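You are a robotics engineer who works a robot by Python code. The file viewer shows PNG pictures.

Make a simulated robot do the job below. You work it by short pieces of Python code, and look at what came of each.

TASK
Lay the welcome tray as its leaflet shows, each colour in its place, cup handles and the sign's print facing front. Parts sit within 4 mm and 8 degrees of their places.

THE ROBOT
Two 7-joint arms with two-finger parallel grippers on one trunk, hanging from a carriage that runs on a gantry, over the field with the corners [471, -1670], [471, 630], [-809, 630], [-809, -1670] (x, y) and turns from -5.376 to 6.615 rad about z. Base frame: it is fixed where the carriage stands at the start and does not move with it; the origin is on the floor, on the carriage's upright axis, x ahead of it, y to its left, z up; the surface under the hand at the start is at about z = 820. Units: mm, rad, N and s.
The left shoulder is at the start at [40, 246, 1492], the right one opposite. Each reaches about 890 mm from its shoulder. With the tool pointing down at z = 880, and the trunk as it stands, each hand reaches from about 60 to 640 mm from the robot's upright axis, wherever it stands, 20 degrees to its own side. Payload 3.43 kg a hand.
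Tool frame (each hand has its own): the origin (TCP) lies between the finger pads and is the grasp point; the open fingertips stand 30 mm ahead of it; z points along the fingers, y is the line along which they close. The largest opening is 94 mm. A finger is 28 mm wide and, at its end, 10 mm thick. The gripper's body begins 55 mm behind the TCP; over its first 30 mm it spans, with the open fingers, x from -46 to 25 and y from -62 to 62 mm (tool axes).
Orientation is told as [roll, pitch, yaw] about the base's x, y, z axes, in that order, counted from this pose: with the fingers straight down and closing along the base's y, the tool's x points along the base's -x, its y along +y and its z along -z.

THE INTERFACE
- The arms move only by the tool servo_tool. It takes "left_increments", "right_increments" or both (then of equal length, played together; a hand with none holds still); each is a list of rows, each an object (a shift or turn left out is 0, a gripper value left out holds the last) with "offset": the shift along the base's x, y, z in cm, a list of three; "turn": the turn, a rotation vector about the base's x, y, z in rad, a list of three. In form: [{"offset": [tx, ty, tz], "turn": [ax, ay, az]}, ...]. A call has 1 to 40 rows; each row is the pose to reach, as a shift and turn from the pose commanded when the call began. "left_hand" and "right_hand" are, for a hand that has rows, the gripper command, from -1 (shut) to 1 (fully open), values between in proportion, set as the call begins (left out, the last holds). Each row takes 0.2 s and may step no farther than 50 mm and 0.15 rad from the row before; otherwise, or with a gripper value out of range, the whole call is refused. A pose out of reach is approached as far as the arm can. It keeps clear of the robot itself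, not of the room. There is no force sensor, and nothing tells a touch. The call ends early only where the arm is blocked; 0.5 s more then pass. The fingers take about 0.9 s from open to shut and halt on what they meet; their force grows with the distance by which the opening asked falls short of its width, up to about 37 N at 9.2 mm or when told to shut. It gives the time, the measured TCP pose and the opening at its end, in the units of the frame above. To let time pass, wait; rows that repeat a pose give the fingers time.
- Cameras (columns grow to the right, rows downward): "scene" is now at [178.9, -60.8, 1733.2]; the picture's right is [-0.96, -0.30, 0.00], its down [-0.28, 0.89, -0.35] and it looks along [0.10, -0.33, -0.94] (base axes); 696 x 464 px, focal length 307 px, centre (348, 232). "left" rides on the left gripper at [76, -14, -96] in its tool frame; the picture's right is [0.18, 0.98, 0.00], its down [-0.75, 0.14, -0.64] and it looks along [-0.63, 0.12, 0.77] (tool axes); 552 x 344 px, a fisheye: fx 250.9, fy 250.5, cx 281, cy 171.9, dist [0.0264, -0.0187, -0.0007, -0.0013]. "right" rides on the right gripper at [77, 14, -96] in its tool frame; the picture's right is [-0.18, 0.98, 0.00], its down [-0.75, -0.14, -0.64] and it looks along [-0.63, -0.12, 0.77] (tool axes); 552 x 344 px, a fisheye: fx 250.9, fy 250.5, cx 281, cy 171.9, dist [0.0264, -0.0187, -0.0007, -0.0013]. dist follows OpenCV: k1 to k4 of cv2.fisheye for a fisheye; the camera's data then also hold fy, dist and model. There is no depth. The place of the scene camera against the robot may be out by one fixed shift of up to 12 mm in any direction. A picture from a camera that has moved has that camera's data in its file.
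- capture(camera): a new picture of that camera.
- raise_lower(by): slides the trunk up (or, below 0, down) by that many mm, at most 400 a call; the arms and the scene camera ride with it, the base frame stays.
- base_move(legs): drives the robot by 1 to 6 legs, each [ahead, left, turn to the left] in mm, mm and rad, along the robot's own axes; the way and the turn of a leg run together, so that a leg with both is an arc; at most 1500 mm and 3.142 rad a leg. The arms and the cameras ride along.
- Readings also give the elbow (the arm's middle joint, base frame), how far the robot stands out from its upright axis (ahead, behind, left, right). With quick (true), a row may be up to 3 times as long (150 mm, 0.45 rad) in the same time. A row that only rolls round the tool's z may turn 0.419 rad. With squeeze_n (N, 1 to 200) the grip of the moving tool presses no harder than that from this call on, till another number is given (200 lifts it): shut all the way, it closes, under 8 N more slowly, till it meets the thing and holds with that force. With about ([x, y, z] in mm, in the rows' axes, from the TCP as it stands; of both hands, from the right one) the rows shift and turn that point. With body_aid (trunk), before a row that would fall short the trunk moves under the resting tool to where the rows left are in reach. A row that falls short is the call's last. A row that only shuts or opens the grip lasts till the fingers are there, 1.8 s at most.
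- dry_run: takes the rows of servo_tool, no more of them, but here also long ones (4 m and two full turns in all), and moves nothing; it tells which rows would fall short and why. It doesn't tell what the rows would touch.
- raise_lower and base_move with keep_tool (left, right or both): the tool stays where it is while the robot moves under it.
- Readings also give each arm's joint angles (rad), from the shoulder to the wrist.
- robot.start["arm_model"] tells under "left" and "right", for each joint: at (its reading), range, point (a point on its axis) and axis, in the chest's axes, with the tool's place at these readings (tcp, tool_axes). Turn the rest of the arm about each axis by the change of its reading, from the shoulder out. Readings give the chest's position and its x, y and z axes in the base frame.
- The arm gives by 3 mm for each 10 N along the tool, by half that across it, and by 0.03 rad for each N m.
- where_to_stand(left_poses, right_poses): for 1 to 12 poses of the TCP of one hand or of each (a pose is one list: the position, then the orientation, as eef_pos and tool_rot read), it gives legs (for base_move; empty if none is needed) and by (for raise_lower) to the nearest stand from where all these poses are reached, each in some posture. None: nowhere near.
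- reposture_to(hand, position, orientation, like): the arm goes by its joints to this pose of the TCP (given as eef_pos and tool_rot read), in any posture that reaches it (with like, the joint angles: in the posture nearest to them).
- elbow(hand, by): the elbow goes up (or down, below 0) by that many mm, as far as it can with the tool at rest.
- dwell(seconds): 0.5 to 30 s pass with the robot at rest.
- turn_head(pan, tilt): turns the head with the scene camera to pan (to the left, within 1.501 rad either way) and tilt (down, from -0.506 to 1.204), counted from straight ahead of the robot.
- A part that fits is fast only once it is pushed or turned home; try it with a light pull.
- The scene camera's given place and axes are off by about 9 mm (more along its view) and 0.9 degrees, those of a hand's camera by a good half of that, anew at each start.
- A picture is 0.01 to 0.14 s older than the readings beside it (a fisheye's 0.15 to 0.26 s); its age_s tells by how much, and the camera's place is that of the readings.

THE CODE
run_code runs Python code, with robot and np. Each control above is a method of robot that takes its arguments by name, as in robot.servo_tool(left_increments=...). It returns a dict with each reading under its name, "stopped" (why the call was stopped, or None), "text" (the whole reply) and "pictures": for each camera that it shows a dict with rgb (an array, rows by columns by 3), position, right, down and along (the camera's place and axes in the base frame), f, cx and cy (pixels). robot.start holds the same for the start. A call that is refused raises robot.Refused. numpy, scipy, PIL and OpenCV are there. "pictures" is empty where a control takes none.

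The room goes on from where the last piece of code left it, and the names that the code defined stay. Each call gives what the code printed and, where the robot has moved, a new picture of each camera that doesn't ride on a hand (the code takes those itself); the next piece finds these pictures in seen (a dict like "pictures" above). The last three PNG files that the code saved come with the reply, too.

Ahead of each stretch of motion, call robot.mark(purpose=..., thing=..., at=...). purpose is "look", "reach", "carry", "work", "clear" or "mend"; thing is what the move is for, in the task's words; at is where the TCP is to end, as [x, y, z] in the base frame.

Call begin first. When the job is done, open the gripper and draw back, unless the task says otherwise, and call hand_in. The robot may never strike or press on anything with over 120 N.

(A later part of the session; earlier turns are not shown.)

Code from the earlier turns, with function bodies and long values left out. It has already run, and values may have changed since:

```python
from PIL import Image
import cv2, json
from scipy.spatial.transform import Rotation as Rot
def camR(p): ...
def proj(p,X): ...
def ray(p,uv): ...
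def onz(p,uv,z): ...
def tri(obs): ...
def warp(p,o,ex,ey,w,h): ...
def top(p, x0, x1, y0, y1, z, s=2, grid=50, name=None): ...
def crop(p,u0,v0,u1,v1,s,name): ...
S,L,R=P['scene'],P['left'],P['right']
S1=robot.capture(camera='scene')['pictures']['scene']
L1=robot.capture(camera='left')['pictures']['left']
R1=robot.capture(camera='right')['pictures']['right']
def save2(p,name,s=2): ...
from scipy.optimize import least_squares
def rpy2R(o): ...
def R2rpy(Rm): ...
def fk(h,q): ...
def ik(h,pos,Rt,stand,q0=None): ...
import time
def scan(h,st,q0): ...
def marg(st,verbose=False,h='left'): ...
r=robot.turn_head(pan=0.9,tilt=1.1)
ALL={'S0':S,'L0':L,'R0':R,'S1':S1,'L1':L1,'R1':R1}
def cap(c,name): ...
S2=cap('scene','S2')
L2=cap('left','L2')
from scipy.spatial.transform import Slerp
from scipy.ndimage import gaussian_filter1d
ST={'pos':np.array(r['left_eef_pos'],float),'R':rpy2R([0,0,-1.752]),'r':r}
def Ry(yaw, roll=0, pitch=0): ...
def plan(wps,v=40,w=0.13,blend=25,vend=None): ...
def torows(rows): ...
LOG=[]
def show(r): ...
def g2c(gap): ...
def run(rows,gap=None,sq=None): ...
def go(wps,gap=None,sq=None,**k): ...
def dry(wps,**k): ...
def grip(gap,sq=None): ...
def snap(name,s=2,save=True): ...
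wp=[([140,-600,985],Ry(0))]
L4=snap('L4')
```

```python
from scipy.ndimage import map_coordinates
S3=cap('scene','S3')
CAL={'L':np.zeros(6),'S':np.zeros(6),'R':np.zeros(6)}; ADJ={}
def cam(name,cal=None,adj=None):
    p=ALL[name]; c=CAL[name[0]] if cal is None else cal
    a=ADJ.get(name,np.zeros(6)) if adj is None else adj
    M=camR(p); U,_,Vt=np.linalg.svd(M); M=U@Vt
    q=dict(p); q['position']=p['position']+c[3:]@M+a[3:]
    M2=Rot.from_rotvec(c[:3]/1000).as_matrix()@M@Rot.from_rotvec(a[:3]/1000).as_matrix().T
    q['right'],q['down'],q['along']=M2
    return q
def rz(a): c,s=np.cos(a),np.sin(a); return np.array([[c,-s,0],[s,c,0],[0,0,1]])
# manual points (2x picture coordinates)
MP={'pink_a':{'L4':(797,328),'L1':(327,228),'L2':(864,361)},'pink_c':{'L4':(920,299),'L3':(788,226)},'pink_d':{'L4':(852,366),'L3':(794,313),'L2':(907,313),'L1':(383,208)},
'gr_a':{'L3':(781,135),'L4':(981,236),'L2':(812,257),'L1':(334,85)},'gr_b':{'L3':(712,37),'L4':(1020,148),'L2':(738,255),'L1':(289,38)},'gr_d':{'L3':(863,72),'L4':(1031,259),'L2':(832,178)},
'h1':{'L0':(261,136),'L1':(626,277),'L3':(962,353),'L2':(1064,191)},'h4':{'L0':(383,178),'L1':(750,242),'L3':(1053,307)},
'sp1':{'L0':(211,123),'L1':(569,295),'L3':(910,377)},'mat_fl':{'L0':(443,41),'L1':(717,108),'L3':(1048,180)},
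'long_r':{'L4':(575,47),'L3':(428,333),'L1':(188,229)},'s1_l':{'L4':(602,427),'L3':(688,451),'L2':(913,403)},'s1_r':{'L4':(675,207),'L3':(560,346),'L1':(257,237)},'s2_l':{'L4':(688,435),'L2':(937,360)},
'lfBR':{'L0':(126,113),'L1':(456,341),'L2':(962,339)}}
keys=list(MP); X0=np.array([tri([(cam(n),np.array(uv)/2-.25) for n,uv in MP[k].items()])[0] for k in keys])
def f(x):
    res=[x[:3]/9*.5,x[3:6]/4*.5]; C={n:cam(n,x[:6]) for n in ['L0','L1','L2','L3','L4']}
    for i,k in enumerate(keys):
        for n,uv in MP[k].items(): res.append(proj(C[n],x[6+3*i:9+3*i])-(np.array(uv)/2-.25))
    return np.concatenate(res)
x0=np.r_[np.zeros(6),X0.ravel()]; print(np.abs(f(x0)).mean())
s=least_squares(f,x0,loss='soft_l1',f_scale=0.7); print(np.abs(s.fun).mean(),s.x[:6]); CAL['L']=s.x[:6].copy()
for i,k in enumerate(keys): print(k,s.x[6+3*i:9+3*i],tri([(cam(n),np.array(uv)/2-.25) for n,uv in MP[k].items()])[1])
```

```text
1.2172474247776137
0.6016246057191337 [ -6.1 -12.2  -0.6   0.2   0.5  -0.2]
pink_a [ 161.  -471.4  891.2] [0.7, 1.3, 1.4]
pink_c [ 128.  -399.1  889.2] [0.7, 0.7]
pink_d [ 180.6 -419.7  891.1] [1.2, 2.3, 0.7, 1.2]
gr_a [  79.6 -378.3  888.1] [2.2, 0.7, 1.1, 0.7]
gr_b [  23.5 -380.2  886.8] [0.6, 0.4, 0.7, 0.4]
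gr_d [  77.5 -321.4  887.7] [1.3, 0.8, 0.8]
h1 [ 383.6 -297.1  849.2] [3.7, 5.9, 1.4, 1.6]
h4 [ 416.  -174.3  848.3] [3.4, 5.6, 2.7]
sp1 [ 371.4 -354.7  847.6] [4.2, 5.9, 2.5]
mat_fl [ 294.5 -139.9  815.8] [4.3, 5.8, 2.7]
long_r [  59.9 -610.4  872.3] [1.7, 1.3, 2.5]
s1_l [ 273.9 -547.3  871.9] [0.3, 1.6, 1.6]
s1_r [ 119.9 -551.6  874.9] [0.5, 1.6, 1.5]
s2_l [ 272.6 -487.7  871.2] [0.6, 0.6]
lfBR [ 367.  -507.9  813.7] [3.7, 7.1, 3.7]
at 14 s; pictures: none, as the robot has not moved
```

```python
def sm(name):
    p=ALL[name]
    if 'sm' not in p: p['sm']=cv2.GaussianBlur(p['rgb'].astype(np.float32),(0,0),0.7)
    return p['sm']
BODY=np.array([(0,344),(90,344),(104,285),(119,266),(117,256),(101,242),(101,228),(110,200),(120,186),(150,186),(154,200),(440,226),(442,282),(448,300),(460,344)],np.int32)
FL=np.array([(122,195),(158,128),(175,123),(190,103),(208,104),(207,160),(188,212)],np.int32); FR=np.array([(357,236),(343,165),(356,130),(374,131),(392,160),(428,222),(440,236)],np.int32)
def mask(name):
    p=ALL[name]
    if 'mask' in p: return p['mask']
    m=np.ones(p['rgb'].shape[:2],np.uint8)
    if name[0]=='L':
        m[:]=0; cv2.circle(m,(276,172),268,1,-1); cv2.fillPoly(m,[BODY],0)
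        g=p.get('gap',94)
        if g>90: cv2.fillPoly(m,[FL],0); cv2.fillPoly(m,[FR],0)
        else:
            c=cam(name)
            for sg in(-1,1):
                Pt=np.array([[x,sg*(g/2+y),z] for x,y,z in [(-13,-1,32),(13,-1,32),(-13,11,32),(13,11,32),(-15,-1,-50),(15,-1,-50),(-15,26,-50),(15,26,-50),(15,20,0)]])
                uv=proj(c,Pt@p['Rt'].T+p['tcp']); cv2.fillPoly(m,[cv2.convexHull(uv.round().astype(np.int32))],0)
    m[:3]=0;m[-3:]=0;m[:,:3]=0;m[:,-3:]=0
    p['mask']=m; return m
# shapes give (points, tangents, n1, n2): an edge is seen if n1 or n2 faces the camera
def seg(a,b,n1,n2,n,m=0.08):
    t=np.linspace(m,1-m,n)[:,None]; a=np.array(a,float);b=np.array(b,float); d=(b-a)/np.linalg.norm(b-a)
    return np.hstack([a+(b-a)*t,np.tile(np.r_[d,n1,n2],(n,1))])
def cuboid(w,d,z0,z1,nx=6,ny=6,nz=5,bottom=True):
    E=[];a,b=w/2,d/2
    for z,nzv in ([(z1,1),(z0,-1)] if bottom else [(z1,1)]):
        for sg in(-1,1):
            if nx: E.append(seg([-a,sg*b,z],[a,sg*b,z],[0,0,nzv],[0,sg,0],nx))
            if ny: E.append(seg([sg*a,-b,z],[sg*a,b,z],[0,0,nzv],[sg,0,0],ny))
    if nz:
        for sx in(-1,1):
            for sy in(-1,1): E.append(seg([sx*a,sy*b,z0],[sx*a,sy*b,z1],[sx,0,0],[0,sy,0],nz,.15))
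    return np.vstack(E)
def circ(x,y,z,r,n=24,a0=0,a1=2*np.pi):
    t=np.linspace(a0,a1,n,endpoint=False); o=np.zeros(n)
    return np.stack([x+r*np.cos(t),y+r*np.sin(t),o+z,-np.sin(t),np.cos(t),o,o,o,o+1,o,o,o+1],1)
def place(E,x,y,yaw,z=0):
    Rm=rz(yaw); E=(E.reshape(-1,4,3)@Rm.T); E[:,0]+=[x,y,z]; return E.reshape(-1,12)
def occluded(C,X,boxes):
    o=np.zeros(len(X),bool)
    for (x,y,yaw,w,d,z0,z1) in boxes:
        Rm=rz(yaw); c=(C-[x,y,0])@Rm; D=(X-C)@Rm; D[np.abs(D)<1e-9]=1e-9
        lo=np.array([-w/2,-d/2,z0]);hi=np.array([w/2,d/2,z1])
        t1=(lo-c)/D;t2=(hi-c)/D; tn=np.minimum(t1,t2).max(1); tf=np.maximum(t1,t2).min(1)
        o|=(tn<tf)&(tn>0)&((1-tn)*np.linalg.norm(D,axis=1)>4)
    return o
def match(name,c,E,win,boxes=(),thr=3.5):
    X=E[:,:3]; V=c['position']-X; V/=np.linalg.norm(V,axis=1)[:,None]
    vis=((V*E[:,6:9]).sum(1)>0.02)|((V*E[:,9:12]).sum(1)>0.02)
    vis&=~occluded(c['position'],X,boxes)
    uv=proj(c,X); t=proj(c,X+E[:,3:6])-uv; tl_=np.linalg.norm(t,axis=1); t/=np.maximum(tl_,1e-9)[:,None]; n=np.stack([-t[:,1],t[:,0]],1)
    m=mask(name); ui=np.round(uv).astype(int); ok=(ui[:,0]>=0)&(ui[:,0]<m.shape[1])&(ui[:,1]>=0)&(ui[:,1]<m.shape[0])
    vis&=ok; vis[vis]&=m[ui[vis,1],ui[vis,0]]>0
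    idx=np.where(vis)[0]
    if len(idx)==0: return idx,np.zeros((0,2)),np.zeros((0,2)),idx
    ss=np.arange(-win-1,win+1.01,.25); im=sm(name); prof=0
    for o in(-1,0,1):
        q=uv[idx,None]+ss[None,:,None]*n[idx,None]+o*t[idx,None]
        prof=prof+np.stack([map_coordinates(im[...,k],[q[...,1],q[...,0]],order=1,mode='nearest') for k in range(3)],-1)/3
    g=np.linalg.norm(prof[:,4:]-prof[:,:-4],axis=-1); g=gaussian_filter1d(g,1.0,axis=1); sc=ss[2:-2]
    pk=np.zeros_like(g,bool); pk[:,1:-1]=(g[:,1:-1]>=g[:,2:])&(g[:,1:-1]>g[:,:-2])
    score=np.where(pk,np.minimum(g,25)*np.exp(-.5*(sc/(win*.8))**2),0); j=np.clip(score.argmax(1),1,len(sc)-2); ar=np.arange(len(idx))
    a,b,c_=g[ar,j-1],g[ar,j],g[ar,j+1]; dd=sc[j]+.25*np.clip(.5*(a-c_)/np.minimum(a-2*b+c_,-1e-6),-1,1)
    good=(b>thr)&(score.max(1)>0)
    return idx[good],(uv[idx]+dd[:,None]*n[idx])[good],n[idx][good],idx
def fit(model,par,free,names,wins=(5,3,2,1.5),boxesf=None,cal=False,adj=False,adjsig=(2.0,0.5),prior=None,thr=3.5,verbose=True,fs=0.35):
    par=dict(par); cals=sorted({n[0] for n in names}) if cal else []
    adjn=list(names) if adj is True else (list(adj) if adj else [])
    for win in wins:
        E=model(par); bx=boxesf(par) if boxesf else ()
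        M={n:match(n,cam(n),E,win,bx,thr) for n in names}
        x0=np.r_[[par[k] for k in free],np.ravel([CAL[c] for c in cals]),np.ravel([ADJ.get(n,np.zeros(6)) for n in adjn])]
        nf=len(free);nc=nf+6*len(cals); cache={}
        def f(x):
            key=x[:nf].tobytes()
            if key not in cache:
                pp=dict(par); pp.update(zip(free,x[:nf])); cache.clear(); cache[key]=(model(pp)[:,:3],pp)
            X,pp=cache[key]; res=[]
            for n in names:
                c=cam(n,x[nf+6*cals.index(n[0]):][:6] if cal else None,x[nc+6*adjn.index(n):][:6] if n in adjn else None)
                i,q,nn,_=M[n]; d=((proj(c,X[i])-q)*nn).sum(1) if len(i) else np.zeros(0)
                res.append(np.sign(d)*np.sqrt(np.log1p((d/fs)**2))*.7)
            for j,c in enumerate(cals): res.append(x[nf+6*j:][:6]/[9,9,9,5,5,5])
            for j,n in enumerate(adjn):
                sg=adjsig[n] if isinstance(adjsig,dict) else adjsig
                res.append(x[nc+6*j:][:6]/np.repeat(sg,3))
            res.append([(pp[k]-v[0])/v[1] for k,v in (prior or {}).items()])
            res.append((x[:nf]-x0[:nf])*1e-2)
            return np.concatenate(res)
        s=least_squares(f,x0,x_scale='jac',max_nfev=12)
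        par.update(zip(free,s.x[:nf]))
        for j,c in enumerate(cals): CAL[c]=s.x[nf+6*j:][:6].copy()
        for j,n in enumerate(adjn): ADJ[n]=s.x[nc+6*j:][:6].copy()
    if verbose:
        X=model(par)[:,:3]
        for n in names:
            i,q,nn,vi=M[n]
            if len(i): print(n,len(i),'/',len(vi),'med px %.2f'%np.median(np.abs(((proj(cam(n),X[i])-q)*nn).sum(1))),ADJ.get(n,''))
        if cal: print({c:CAL[c] for c in cals})
        print({k:round(float(par[k]),3 if k.endswith('a') else 1) for k in free})
    return par
def overlay(name,E,fn,boxes=(),s=3,box=None,gain=1.0):
    c=cam(name); rgb=np.clip(255*(ALL[name]['rgb']/255.)**(1/gain),0,255).astype(np.uint8); u0=v0=0
    if box: u0,v0,u1,v1=box; rgb=rgb[v0:v1,u0:u1]
    im=cv2.resize(rgb,None,fx=s,fy=s,interpolation=cv2.INTER_CUBIC)
    if E is not None:
        i,q,nn,vi=match(name,c,E,1.5,boxes); uv=proj(c,E[:,:3])
        for k in vi:
            u,v=(uv[k]-[u0,v0]+.5)*s-.5; cv2.circle(im,(int(round(u)),int(round(v))),1,(0,255,0) if k in i else (255,0,255),-1)
    Image.fromarray(im).save(fn)
cols=['pink','green','purple','blue','red','yellow']
PAR=dict(z0=820,bw=58,bd=58,bh=889,T=6,dH=872,LL=228,LS=156,long_x=170,long_y=-608,long_a=0,s1_x=197,s1_y=-548,s1_a=0,s2_x=197,s2_y=-488,s2_a=0,
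 pink_x=144.5,pink_y=-435,pink_a=-0.37,green_x=50,green_y=-351,green_a=0.02)
for n,uvs in {'purple':[(789,431),(872,440),(866,515),(785,508)],'blue':[(680,445),(750,466),(730,541),(657,519)],'red':[(809,545),(884,545),(884,623),(809,623)],'yellow':[(968,590),(1025,644),(969,698),(916,645)],'green':[(949,401),(1024,401),(1024,478),(949,478)],'pink':[(836,279),(909,305),(885,376),(813,350)]}.items():
    c=np.mean(uvs,0); X=np.array([850-c[0]/1.2,-750+c[1]/1.2,820]); C=S['position']; print(n,C+(X-C)*(889-C[2])/(820-C[2]))
```

```text
purple [ 161.4 -333.2  889. ]
blue [ 256.8 -318.3  889. ]
red [ 147.2 -248.   889. ]
yellow [  52.4 -201.6  889. ]
green [  39.3 -359.3  889. ]
pink [ 136.2 -445.6  889. ]
at 14 s; pictures: none, as the robot has not moved
```

```python
PAR.update(purple_x=171,purple_y=-324,purple_a=-0.11,blue_x=266,blue_y=-309,blue_a=-0.29,red_x=157,red_y=-239,red_a=0,yellow_x=62,yellow_y=-192,yellow_a=0.8)
def m_mat(p):
    E=[]; B=cuboid(p['bw'],p['bd'],p['z0'],p['bh'])
    for c in cols: E.append(place(B,p[c+'_x'],p[c+'_y'],p[c+'_a']))
    for c,Ln in [('long',p['LL']),('s1',p['LS']),('s2',p['LS'])]:
        E.append(place(cuboid(Ln,p['T'],p['z0'],p['dH'],14,2,4),p[c+'_x'],p[c+'_y'],p[c+'_a']))
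    return np.vstack(E)
def b_mat(p):
    return [(p[c+'_x'],p[c+'_y'],p[c+'_a'],p['bw'],p['bd'],p['z0'],p['bh']) for c in cols]+[(p[c+'_x'],p[c+'_y'],p[c+'_a'],Ln,p['T'],p['z0'],p['dH']) for c,Ln in [('long',p['LL']),('s1',p['LS']),('s2',p['LS'])]]
t=time.time()
names=['L1','L2','L3','L4']
PAR=fit(m_mat,PAR,list(PAR),names,wins=(3,2.5,2,1.5),boxesf=b_mat,cal=True,adj=True)
print(time.time()-t)
for n in ['L2','L3','L4']: overlay(n,m_mat(PAR),'o'+n+'.png',b_mat(PAR),s=4,box=(190,0,552,260))
```

```text
L1 273 / 288 med px 0.33 [-1.2 -1.   8.1  0.2  0.  -0. ]
L2 307 / 337 med px 0.34 [-1.8  1.8  0.8  0.2 -0.3 -0.3]
L3 301 / 336 med px 0.26 [ 3.1  2.7 -2.4 -0.7  0.4  0.3]
L4 327 / 365 med px 0.27 [ 2.4 -0.  -6.3  0.3 -0.1 -0. ]
{'L': array([ -6.7, -12.1,  -5.9,   2.4,  -0.2,  -0.5])}
{'z0': 826.2, 'bw': 57.8, 'bd': 57.9, 'bh': 890.2, 'T': 5.3, 'dH': 871.5, 'LL': 218.7, 'LS': 153.4, 'long_x': 168.3, 'long_y': -606.9, 'long_a': 0.005, 's1_x': 197.5, 's1_y': -547.6, 's1_a': 0.007, 's2_x': 197.0, 's2_y': -488.5, 's2_a': 0.007, 'pink_x': 145.9, 'pink_y': -433.6, 'pink_a': -0.376, 'green_x': 51.7, 'green_y': -349.3, 'green_a': 0.048, 'purple_x': 170.8, 'purple_y': -325.8, 'purple_a': -0.139, 'blue_x': 266.5, 'blue_y': -310.7, 'blue_a': -0.322, 'red_x': 157.4, 'red_y': -242.3, 'red_a': 0.014, 'yellow_x': 65.0, 'yellow_y': -198.0, 'yellow_a': 0.797}
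11.084789037704468
at 14 s; pictures: oL2.png, oL3.png, oL4.png
```

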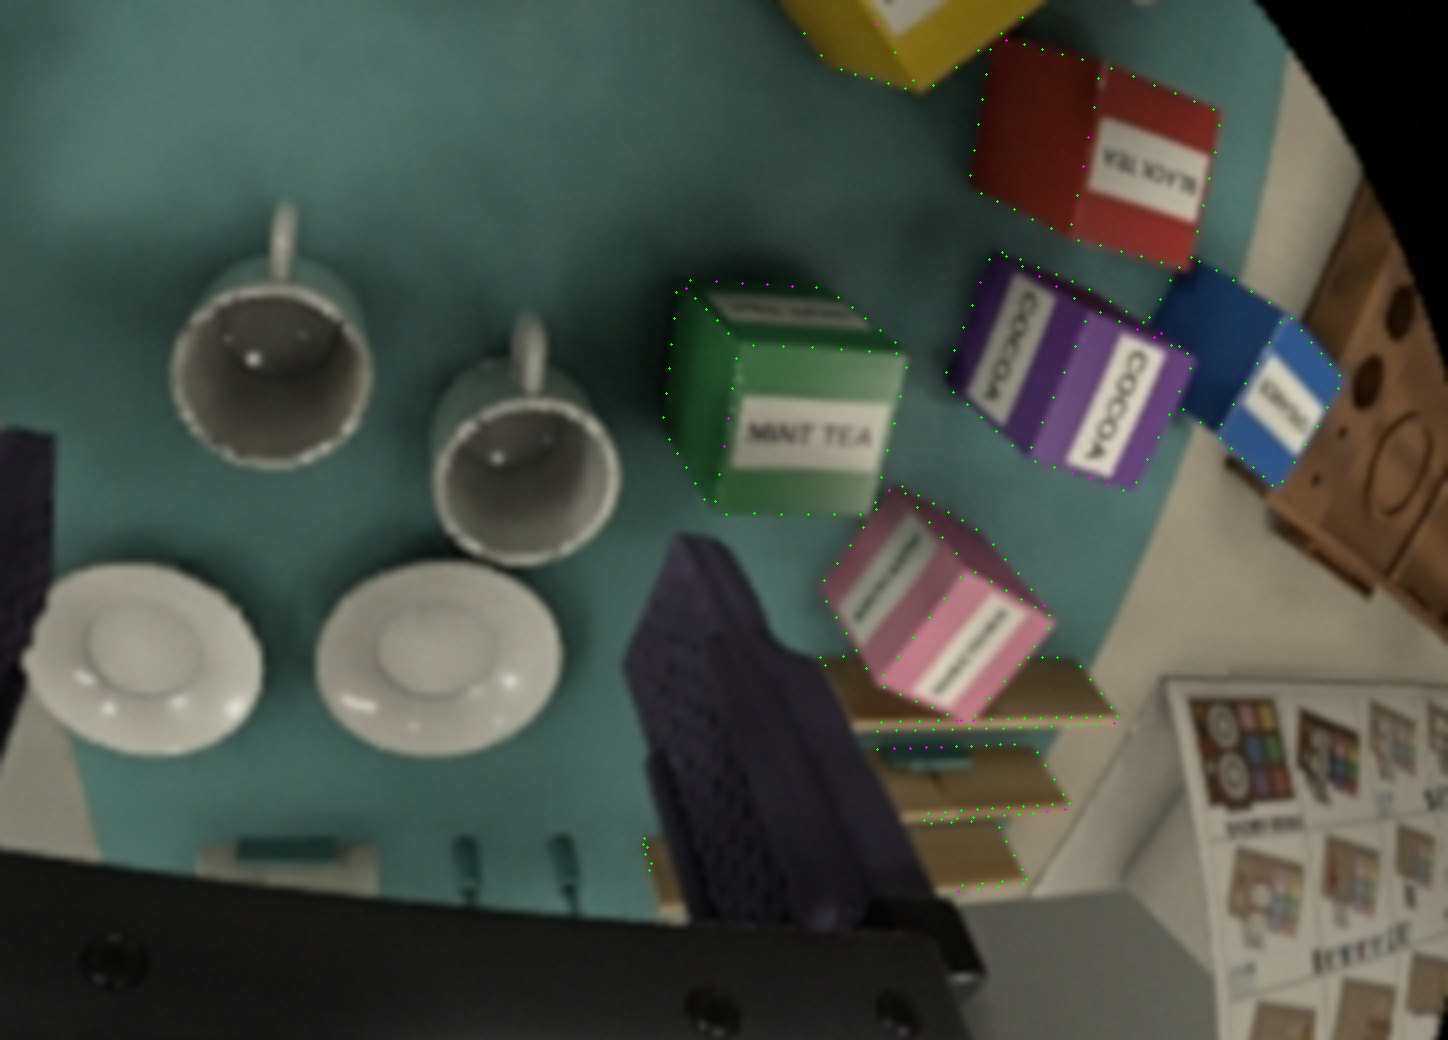

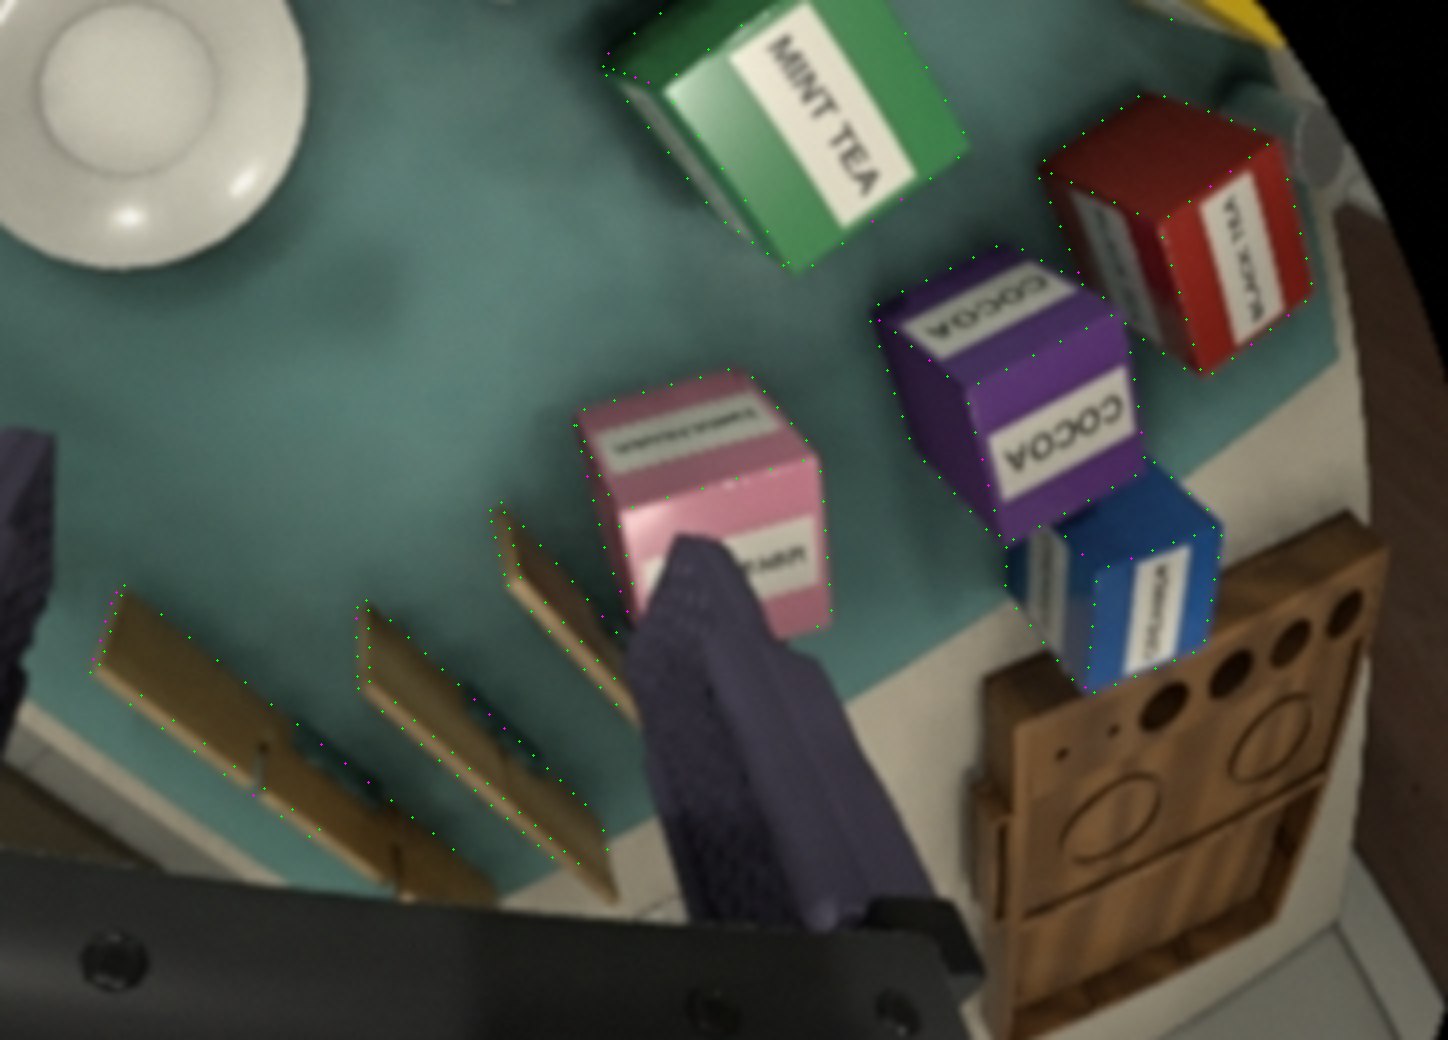

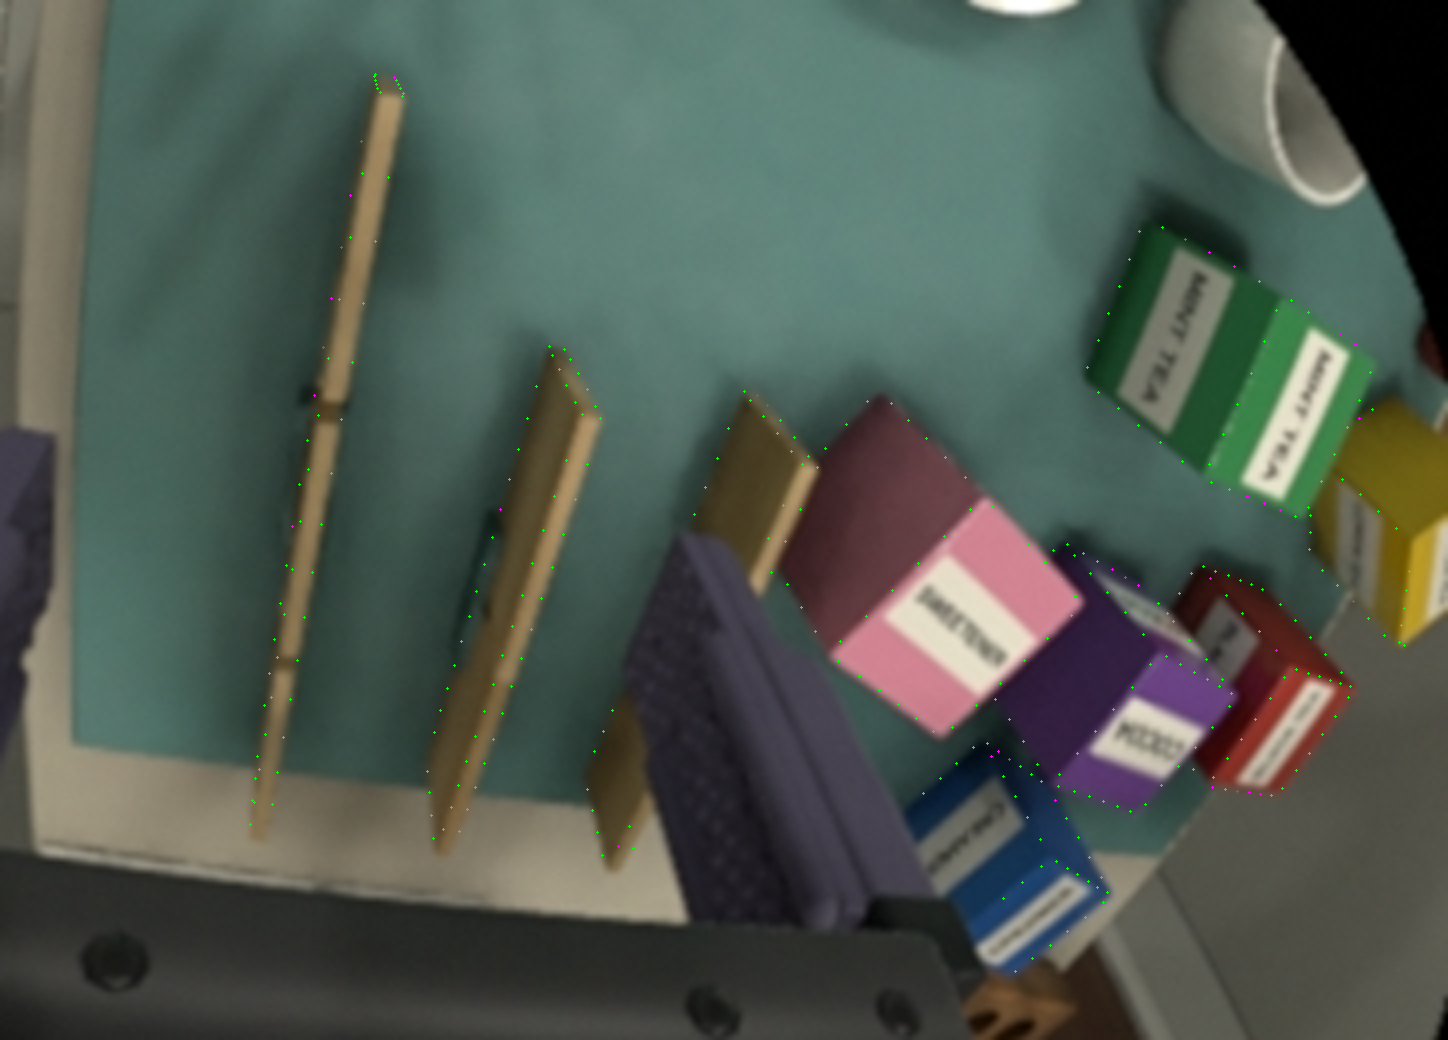

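```python
def tool2w(name,Pt):
    p=ALL[name]; return np.asarray(Pt,float)@p['Rt'].T+p['tcp']
def toolview(name,y,fn=None,s=8,gain=1.8):
    p=ALL[name]; c=cam(name); o=tool2w(name,[50,y,-60])
    im=warp(c,o,-p['Rt'][:,0]/s,p['Rt'][:,2]/s,100*s,110*s); im=np.clip(255*(im/255.)**(1/gain),0,255).astype(np.uint8)
    for x in range(-40,50,10):
        for z in range(-50,50,10): cv2.drawMarker(im,((50-x)*s,(z+60)*s),(255,0,0) if x==0 and z==0 else (255,255,0),cv2.MARKER_CROSS,6,1)
    return im
Image.fromarray(np.hstack([toolview('L4',-47),toolview('L4',47)])).save('a.png')
overlay('L4',None,'b.png',s=4,box=(95,90,455,300),gain=2)
```

```text
at 14 s; pictures: a.png, b.png
```

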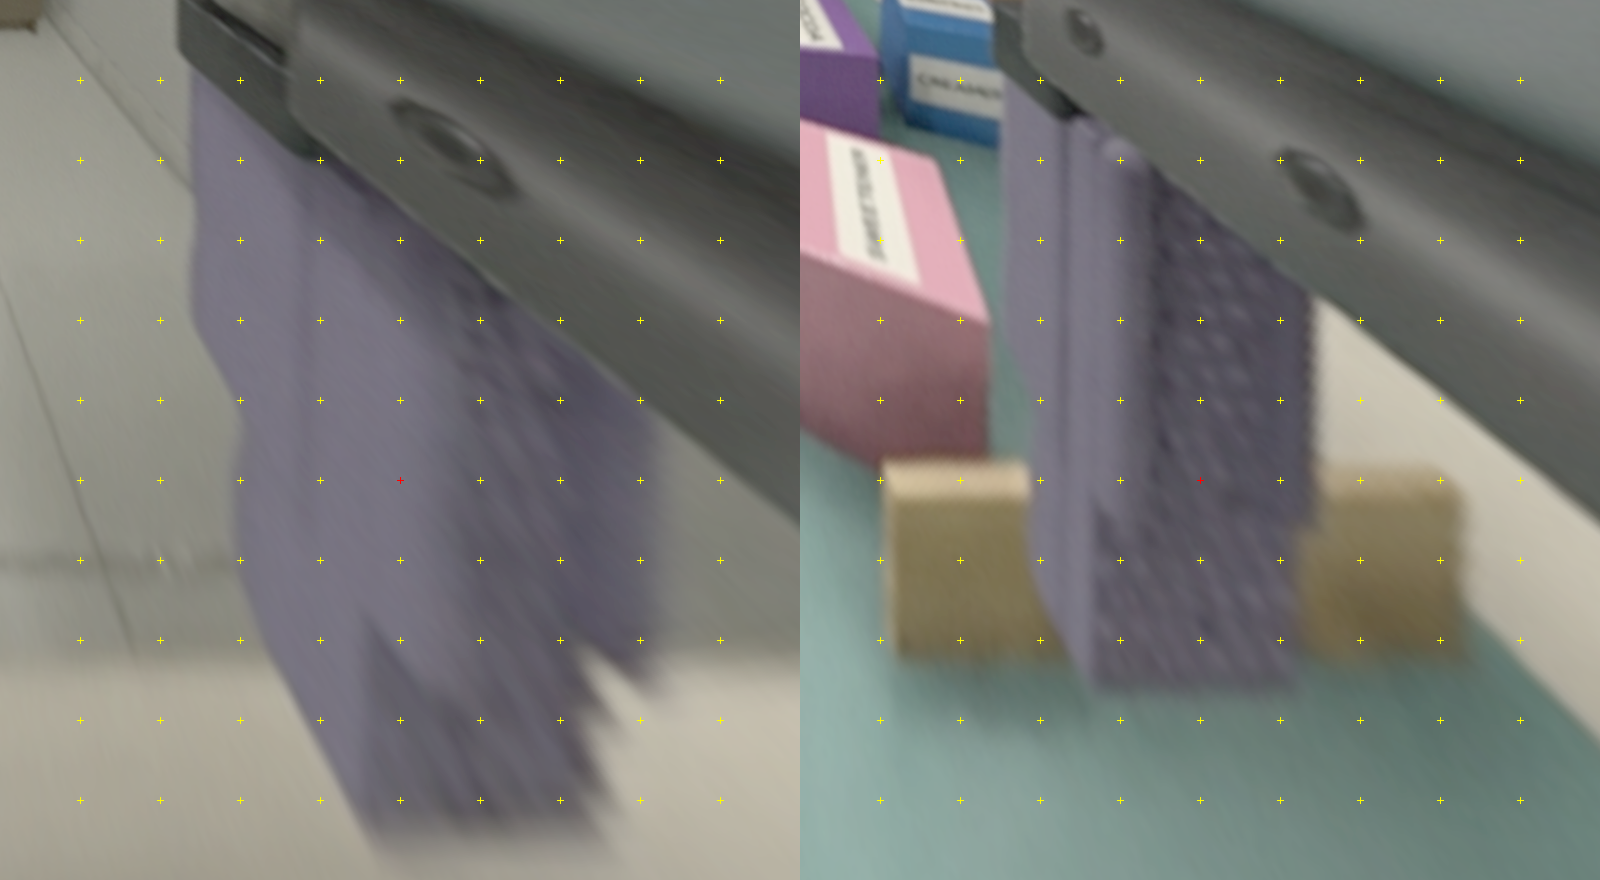

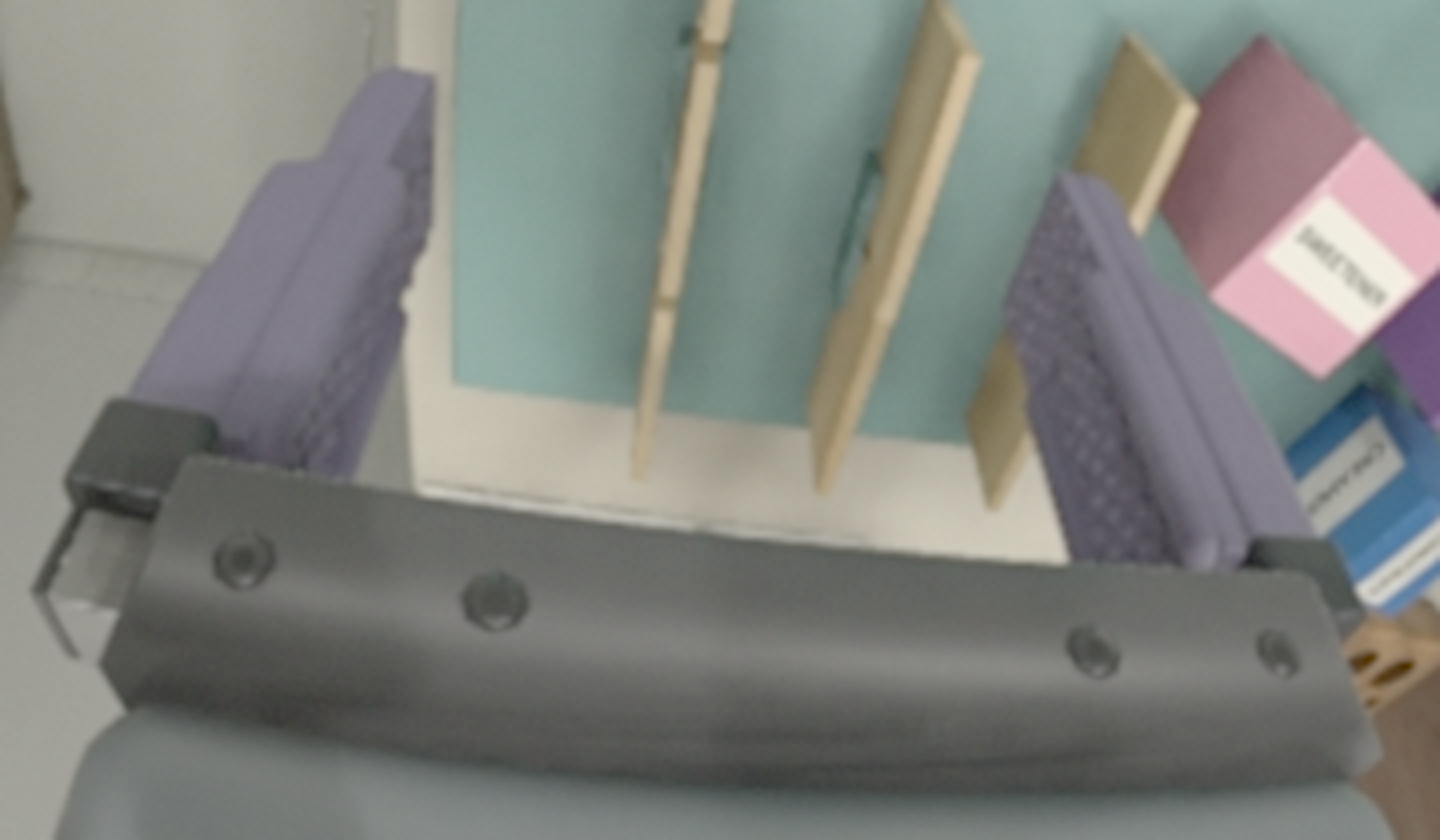

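```python
np.set_printoptions(precision=3)
for n in ['L3','L4']:
    p=ALL[n]; print((p['position']-p['tcp'])@p['Rt'], (camR(p)@p['Rt']).ravel())
p=ALL['L2']; t_=np.array([-93.3,-306.0,1062.8]); Rt=rpy2R([-0.002,0.001,-1.752]); print((p['position']-t_)@Rt,(camR(p)@Rt).ravel())
p=ALL['L1']; t_=np.array([195.2,-255.2,1163.9]); Rt=rpy2R([0.002,0.002,-0.804]); print((p['position']-t_)@Rt,(camR(p)@Rt).ravel())
p=ALL['L0']; t_=np.array(robot.start['left_eef_pos']); Rt=rpy2R(robot.start['left_tool_rot']); print((p['position']-t_)@Rt,(camR(p)@Rt).ravel())
np.set_printoptions(precision=1)
p=ALL['L4']; ALL['LT']=dict(p); q=ALL['LT']; q['position']=(p['position']-p['tcp'])@p['Rt']; q['right'],q['down'],q['along']=camR(p)@p['Rt']
PAIRS=[((434,76),(1062,171)),((431,222),(1004,310)),((389,160),(1103,266)),((495,602),(1094,652)),((244,560),(1278,654)),((190,458),(1313,575))]
PAIRS=[[np.array([95,90])+(np.array(a)+.5)/4-.5 for a in pr] for pr in PAIRS]
def pairs(cal):
    c=cam('LT',cal,np.zeros(6)); out=[]
    for a,b in PAIRS:
        d1=ray(c,a); d2=ray(c,b)*[1,-1,1]; c1=c['position']; c2=c1*[1,-1,1]
        n=np.cross(d1,d2); n/=np.linalg.norm(n); ts=np.linalg.lstsq(np.stack([d1,-d2],1),c2-c1,rcond=None)[0]
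        out.append(np.r_[(c1+ts[0]*d1+c2+ts[1]*d2)/2,(c2-c1)@n])
    return np.array(out)
print(pairs(np.zeros(6))); print(pairs(CAL['L']))
```

```text
[ 75.484 -14.693 -96.947] [ 0.183  0.983  0.001 -0.753  0.141 -0.642 -0.632  0.118  0.766]
[ 75.552 -14.869 -96.636] [ 0.185  0.983  0.002 -0.753  0.143 -0.642 -0.631  0.117  0.767]
[ 75.961 -14.499 -96.495] [ 0.184  0.983 -0.003 -0.752  0.139 -0.644 -0.633  0.121  0.765]
[ 76.357 -15.158 -95.578] [ 0.186  0.982  0.001 -0.753  0.143 -0.643 -0.632  0.119  0.766]
[ 77.576 -14.255 -95.878] [ 0.187  0.982 -0.    -0.754  0.143 -0.641 -0.629  0.12   0.768]
[[  6.  -49.4  37.6   1.5]
 [-23.3 -50.2  39.3  -0.2]
 [  6.3 -48.6  11.7   1. ]
 [ 20.3 -20.9 -60.3   0.4]
 [ 20.  -38.3 -60.1   0.7]
 [ 20.1 -45.5 -52.2   1.1]]
[[ 25.5 -36.9   3.7   0.9]
 [  4.1 -37.3   4.5  -0.5]
 [ 24.7 -37.  -14.3   0.5]
 [ 32.  -17.  -67.2   0.1]
 [ 32.2 -30.8 -67.3   0. ]
 [ 32.8 -36.2 -61.3   0.4]]
at 14 s; pictures: none, as the robot has not moved
```

```python
q=ALL['LT']; q['position']=np.array([76.2,-14.5,-96.2]); M=np.array([[.185,.9826,0],[-.753,.142,-.6425],[-.6315,.119,.7663]]); U,_,Vt=np.linalg.svd(M); q['right'],q['down'],q['along']=U@Vt
def gripres(cal,fw,fz,fy):
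    c=cam('LT',cal,np.zeros(6)); res=[]
    for (a,b),sx in zip(PAIRS[:2],(1,-1)):
        res+= [(proj(c,[sx*fw,-fy,fz])-a)/.5,(proj(c,[sx*fw,fy,fz])-b)/.5]
    res.append(pairs(cal)[2:,3]/.4); res.append([(fz-30)/.7,(fy-47)/.4,(fw-13)/1.5])
    return np.concatenate(res)
s=least_squares(lambda x:np.r_[gripres(x[:6],*x[6:]),x[:6]/[9,9,9,5,5,5]],np.r_[np.zeros(6),13,30,47]); print(s.x,s.fun)
import inspect
def fit(model,par,free,names,wins=(5,3,2,1.5),boxesf=None,cal=False,adj=False,adjsig=(2.0,0.5),prior=None,thr=3.5,verbose=True,fs=0.35,wt=.5):
    par=dict(par); cals=sorted({n[0] for n in names}) if cal else []
    adjn=list(names) if adj is True else (list(adj) if adj else [])
    if 'L' in cals:
        for k,v in dict(fw=13,fz=30,fy=47).items():
            par.setdefault(k,v)
            if k not in free: free=list(free)+[k]
    for win in wins:
        E=model(par); bx=boxesf(par) if boxesf else ()
        M={n:match(n,cam(n),E,win,bx,thr) for n in names}
        x0=np.r_[[par[k] for k in free],np.ravel([CAL[c] for c in cals]),np.ravel([ADJ.get(n,np.zeros(6)) for n in adjn])]
        nf=len(free);nc=nf+6*len(cals); cache={}
        def f(x):
            key=x[:nf].tobytes()
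            if key not in cache:
                pp=dict(par); pp.update(zip(free,x[:nf])); cache.clear(); cache[key]=(model(pp)[:,:3],pp)
            X,pp=cache[key]; res=[]
            for n in names:
                c=cam(n,x[nf+6*cals.index(n[0]):][:6] if cal else None,x[nc+6*adjn.index(n):][:6] if n in adjn else None)
                i,q,nn,_=M[n]; d=((proj(c,X[i])-q)*nn).sum(1) if len(i) else np.zeros(0)
                res.append(np.sign(d)*np.sqrt(np.log1p((d/fs)**2))*wt)
            for j,c in enumerate(cals):
                res.append(x[nf+6*j:][:6]/([9,9,9,5,5,5] if c!='S' else [15,15,15,9,9,9]))
                if c=='L': res.append(gripres(x[nf+6*j:][:6],pp['fw'],pp['fz'],pp['fy']))
            for j,n in enumerate(adjn):
                sg=adjsig.get(n,(2.,.5)) if isinstance(adjsig,dict) else adjsig
                res.append(x[nc+6*j:][:6]/(np.repeat(sg,3) if len(sg)==2 else sg))
            res.append([(pp[k]-v[0])/v[1] for k,v in (prior or {}).items()])
            res.append((x[:nf]-x0[:nf])*1e-2)
            return np.concatenate(res)
        s=least_squares(f,x0,x_scale='jac',max_nfev=15)
        par.update(zip(free,s.x[:nf]))
        for j,c in enumerate(cals): CAL[c]=s.x[nf+6*j:][:6].copy()
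        for j,n in enumerate(adjn): ADJ[n]=s.x[nc+6*j:][:6].copy()
    if verbose:
        X=model(par)[:,:3]
        for n in names:
            i,q,nn,vi=M[n]
            if len(i): print(n,len(i),'/',len(vi),'med px %.2f'%np.median(np.abs(((proj(cam(n),X[i])-q)*nn).sum(1))),ADJ.get(n,''))
        if cal: print({c:CAL[c] for c in cals})
        print({k:round(float(par[k]),3 if k.endswith('a') else 1) for k in free})
    return par
# dividers stand higher in their holders: own bottom
PAR['dz0']=826
def m_mat(p):
    E=[]; B=cuboid(p['bw'],p['bd'],p['z0'],p['bh'])
    for c in cols: E.append(place(B,p[c+'_x'],p[c+'_y'],p[c+'_a']))
    for c,Ln in [('long',p['LL']),('s1',p['LS']),('s2',p['LS'])]:
        E.append(place(cuboid(Ln,p['T'],p['dz0'],p['dH'],14,2,4),p[c+'_x'],p[c+'_y'],p[c+'_a']))
    return np.vstack(E)
OS=[2,2,6,2,2,.5]
PAR=fit(m_mat,PAR,list(PAR),names,wins=(2.5,2,1.5),boxesf=b_mat,cal=True,adj=True,adjsig={'L1':OS})
print(pairs(CAL['L']))
Lx=snap('Lx',save=False); print(Lx['position']-L4['position'],(camR(Lx)-camR(L4))*1000)
```

```text
[-0.3 -1.3 -7.4  0.4 -1.6 -2.8 13.3 30.  46.9] [-0.5 -1.2 -0.5  1.1  0.4  1.5  0.6 -1.6  0.4  0.1 -0.1  0.7  0.  -0.2  0.2 -0.  -0.1 -0.8  0.1 -0.3 -0.6]
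L1 267 / 287 med px 0.27 [-0.9 -0.9 14.7  2.5  2.1  0.1]
L2 308 / 336 med px 0.36 [-2.3  0.8  1.4  0.2 -0.4 -0.1]
L3 303 / 337 med px 0.27 [ 2.8  1.5  0.5 -0.2  0.5  0.1]
L4 332 / 365 med px 0.28 [ 1.4  1.4 -2.5 -0.1 -0.2 -0.1]
{'L': array([-5.5, -9. , -8.2, -0.8, -0.8, -3.1])}
{'z0': 824.1, 'bw': 58.5, 'bd': 58.5, 'bh': 889.1, 'T': 5.3, 'dH': 870.2, 'LL': 219.9, 'LS': 154.5, 'long_x': 167.4, 'long_y': -610.7, 'long_a': 0.005, 's1_x': 197.1, 's1_y': -550.8, 's1_a': 0.006, 's2_x': 196.7, 's2_y': -491.1, 's2_a': 0.004, 'pink_x': 145.2, 'pink_y': -435.4, 'pink_a': -0.374, 'green_x': 49.9, 'green_y': -349.9, 'green_a': 0.049, 'purple_x': 170.4, 'purple_y': -326.4, 'purple_a': -0.138, 'blue_x': 267.0, 'blue_y': -311.0, 'blue_a': -0.318, 'red_x': 156.7, 'red_y': -241.9, 'red_a': 0.012, 'yellow_x': 63.6, 'yellow_y': -196.7, 'yellow_a': 0.793, 'dz0': 824.5, 'fw': 13.3, 'fz': 30.0, 'fy': 47.1}
[[ 14.  -46.6  28.7   0.8]
 [-13.5 -47.3  30.4  -1. ]
 [ 12.9 -46.7   6.3   0.2]
 [ 22.1 -21.5 -60.6  -0.1]
 [ 22.2 -39.2 -60.6  -0.2]
 [ 22.9 -46.  -52.9   0.2]]
[0. 0. 0.] [[0. 0. 0.]
 [0. 0. 0.]
 [0. 0. 0.]]
at 14 s; pictures: none, as the robot has not moved
```

```python
robot.mark(purpose="reach",thing="long divider",at=[167,-611,872])
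go([([160,-610,915],Ry(0.003))],gap=40,v=30); L5=snap('L5',save=False)
names=['L1','L2','L3','L4','L5']
PAR=fit(m_mat,PAR,list(PAR),names,wins=(3,2,1.5),boxesf=b_mat,cal=True,adj=True,adjsig={'L1':[2,2,15,3,3,.5]})
overlay('L5',m_mat(PAR),'o.png',b_mat(PAR),s=3,box=(100,0,552,260))
```

```text
t 15.4 pos [161.2, -611.4, 914.3] rot [0.001, -0.002, 0.003] gap 40.0 | err [ 1.2 -1.4 -0.7] [ 1. -2.  0.] | q [1.48, 0.44, -2.2, 1.11, -0.92, 0.2, -2.19] cz 1392.4 
L1 269 / 287 med px 0.28 [-0.7 -0.3 16.4  1.6  1.7  0. ]
L2 303 / 333 med px 0.40 [-2.1  1.1  0.9  0.1 -0.4 -0.1]
L3 305 / 336 med px 0.31 [ 3.4  2.2  0.6 -0.3  0.6 -0.1]
L4 334 / 367 med px 0.27 [ 2.8  2.7 -2.6 -0.4  0.5 -0.2]
L5 224 / 245 med px 0.29 [-0.8 -3.1  0.9  0.6 -0.7  0.4]
{'L': array([-6. , -9.2, -9. , -0.9, -0.7, -2.9])}
{'z0': 824.8, 'bw': 58.8, 'bd': 58.2, 'bh': 889.8, 'T': 5.2, 'dH': 870.4, 'LL': 218.9, 'LS': 154.0, 'long_x': 166.6, 'long_y': -609.8, 'long_a': 0.003, 's1_x': 195.8, 's1_y': -550.0, 's1_a': 0.005, 's2_x': 195.7, 's2_y': -490.7, 's2_a': 0.002, 'pink_x': 144.5, 'pink_y': -434.9, 'pink_a': -0.38, 'green_x': 49.3, 'green_y': -349.8, 'green_a': 0.051, 'purple_x': 169.7, 'purple_y': -326.4, 'purple_a': -0.135, 'blue_x': 265.8, 'blue_y': -311.3, 'blue_a': -0.334, 'red_x': 156.3, 'red_y': -242.1, 'red_a': 0.008, 'yellow_x': 63.3, 'yellow_y': -196.7, 'yellow_a': 0.792, 'dz0': 825.2, 'fw': 13.2, 'fz': 30.0, 'fy': 47.0}
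at 15 s; pictures: scene, o.png
```

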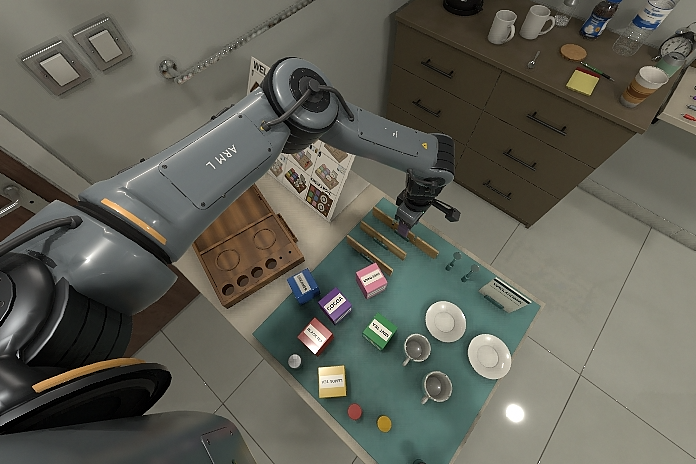

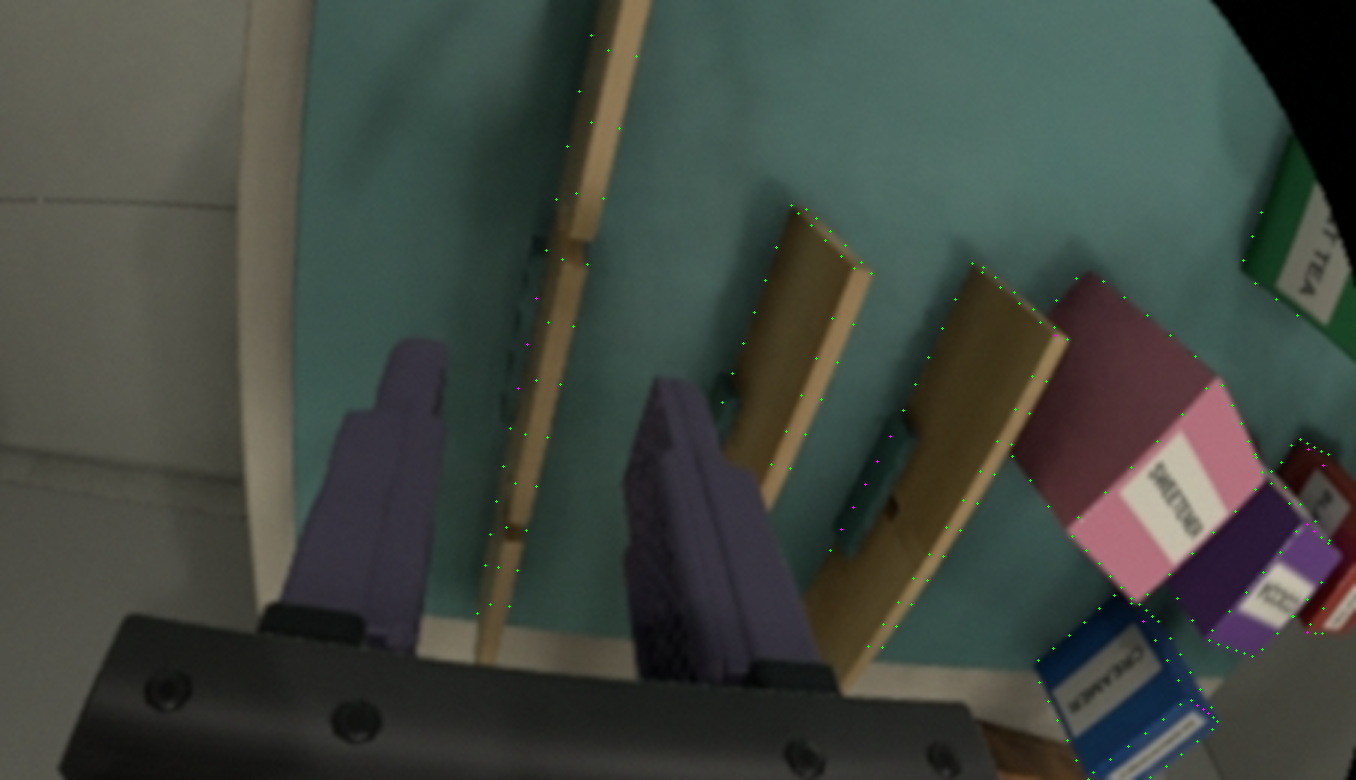

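```python
go([([166.2,-609.2,873],Ry(0.003))],gap=24,v=25)
grip(0); L6=snap('L6',s=3)
```

```text
t 16.7 pos [165.6, -612.2, 872.9] rot [0.001, -0.002, 0.003] gap 24.2 | err [-0.6 -3.  -0.1] [ 1. -2.  0.] | q [1.36, 0.4, -2.16, 0.98, -0.9, 0.18, -2.26] cz 1391.9 
t 17.4 pos [166.2, -609.4, 873.8] rot [0.001, -0.002, 0.002] gap 13.9 | err [ 0.  -0.2  0.8] [ 1. -2. -1.] | q [1.36, 0.41, -2.16, 0.98, -0.9, 0.18, -2.26] cz 1391.9
at 17 s; pictures: scene, L6.png
```

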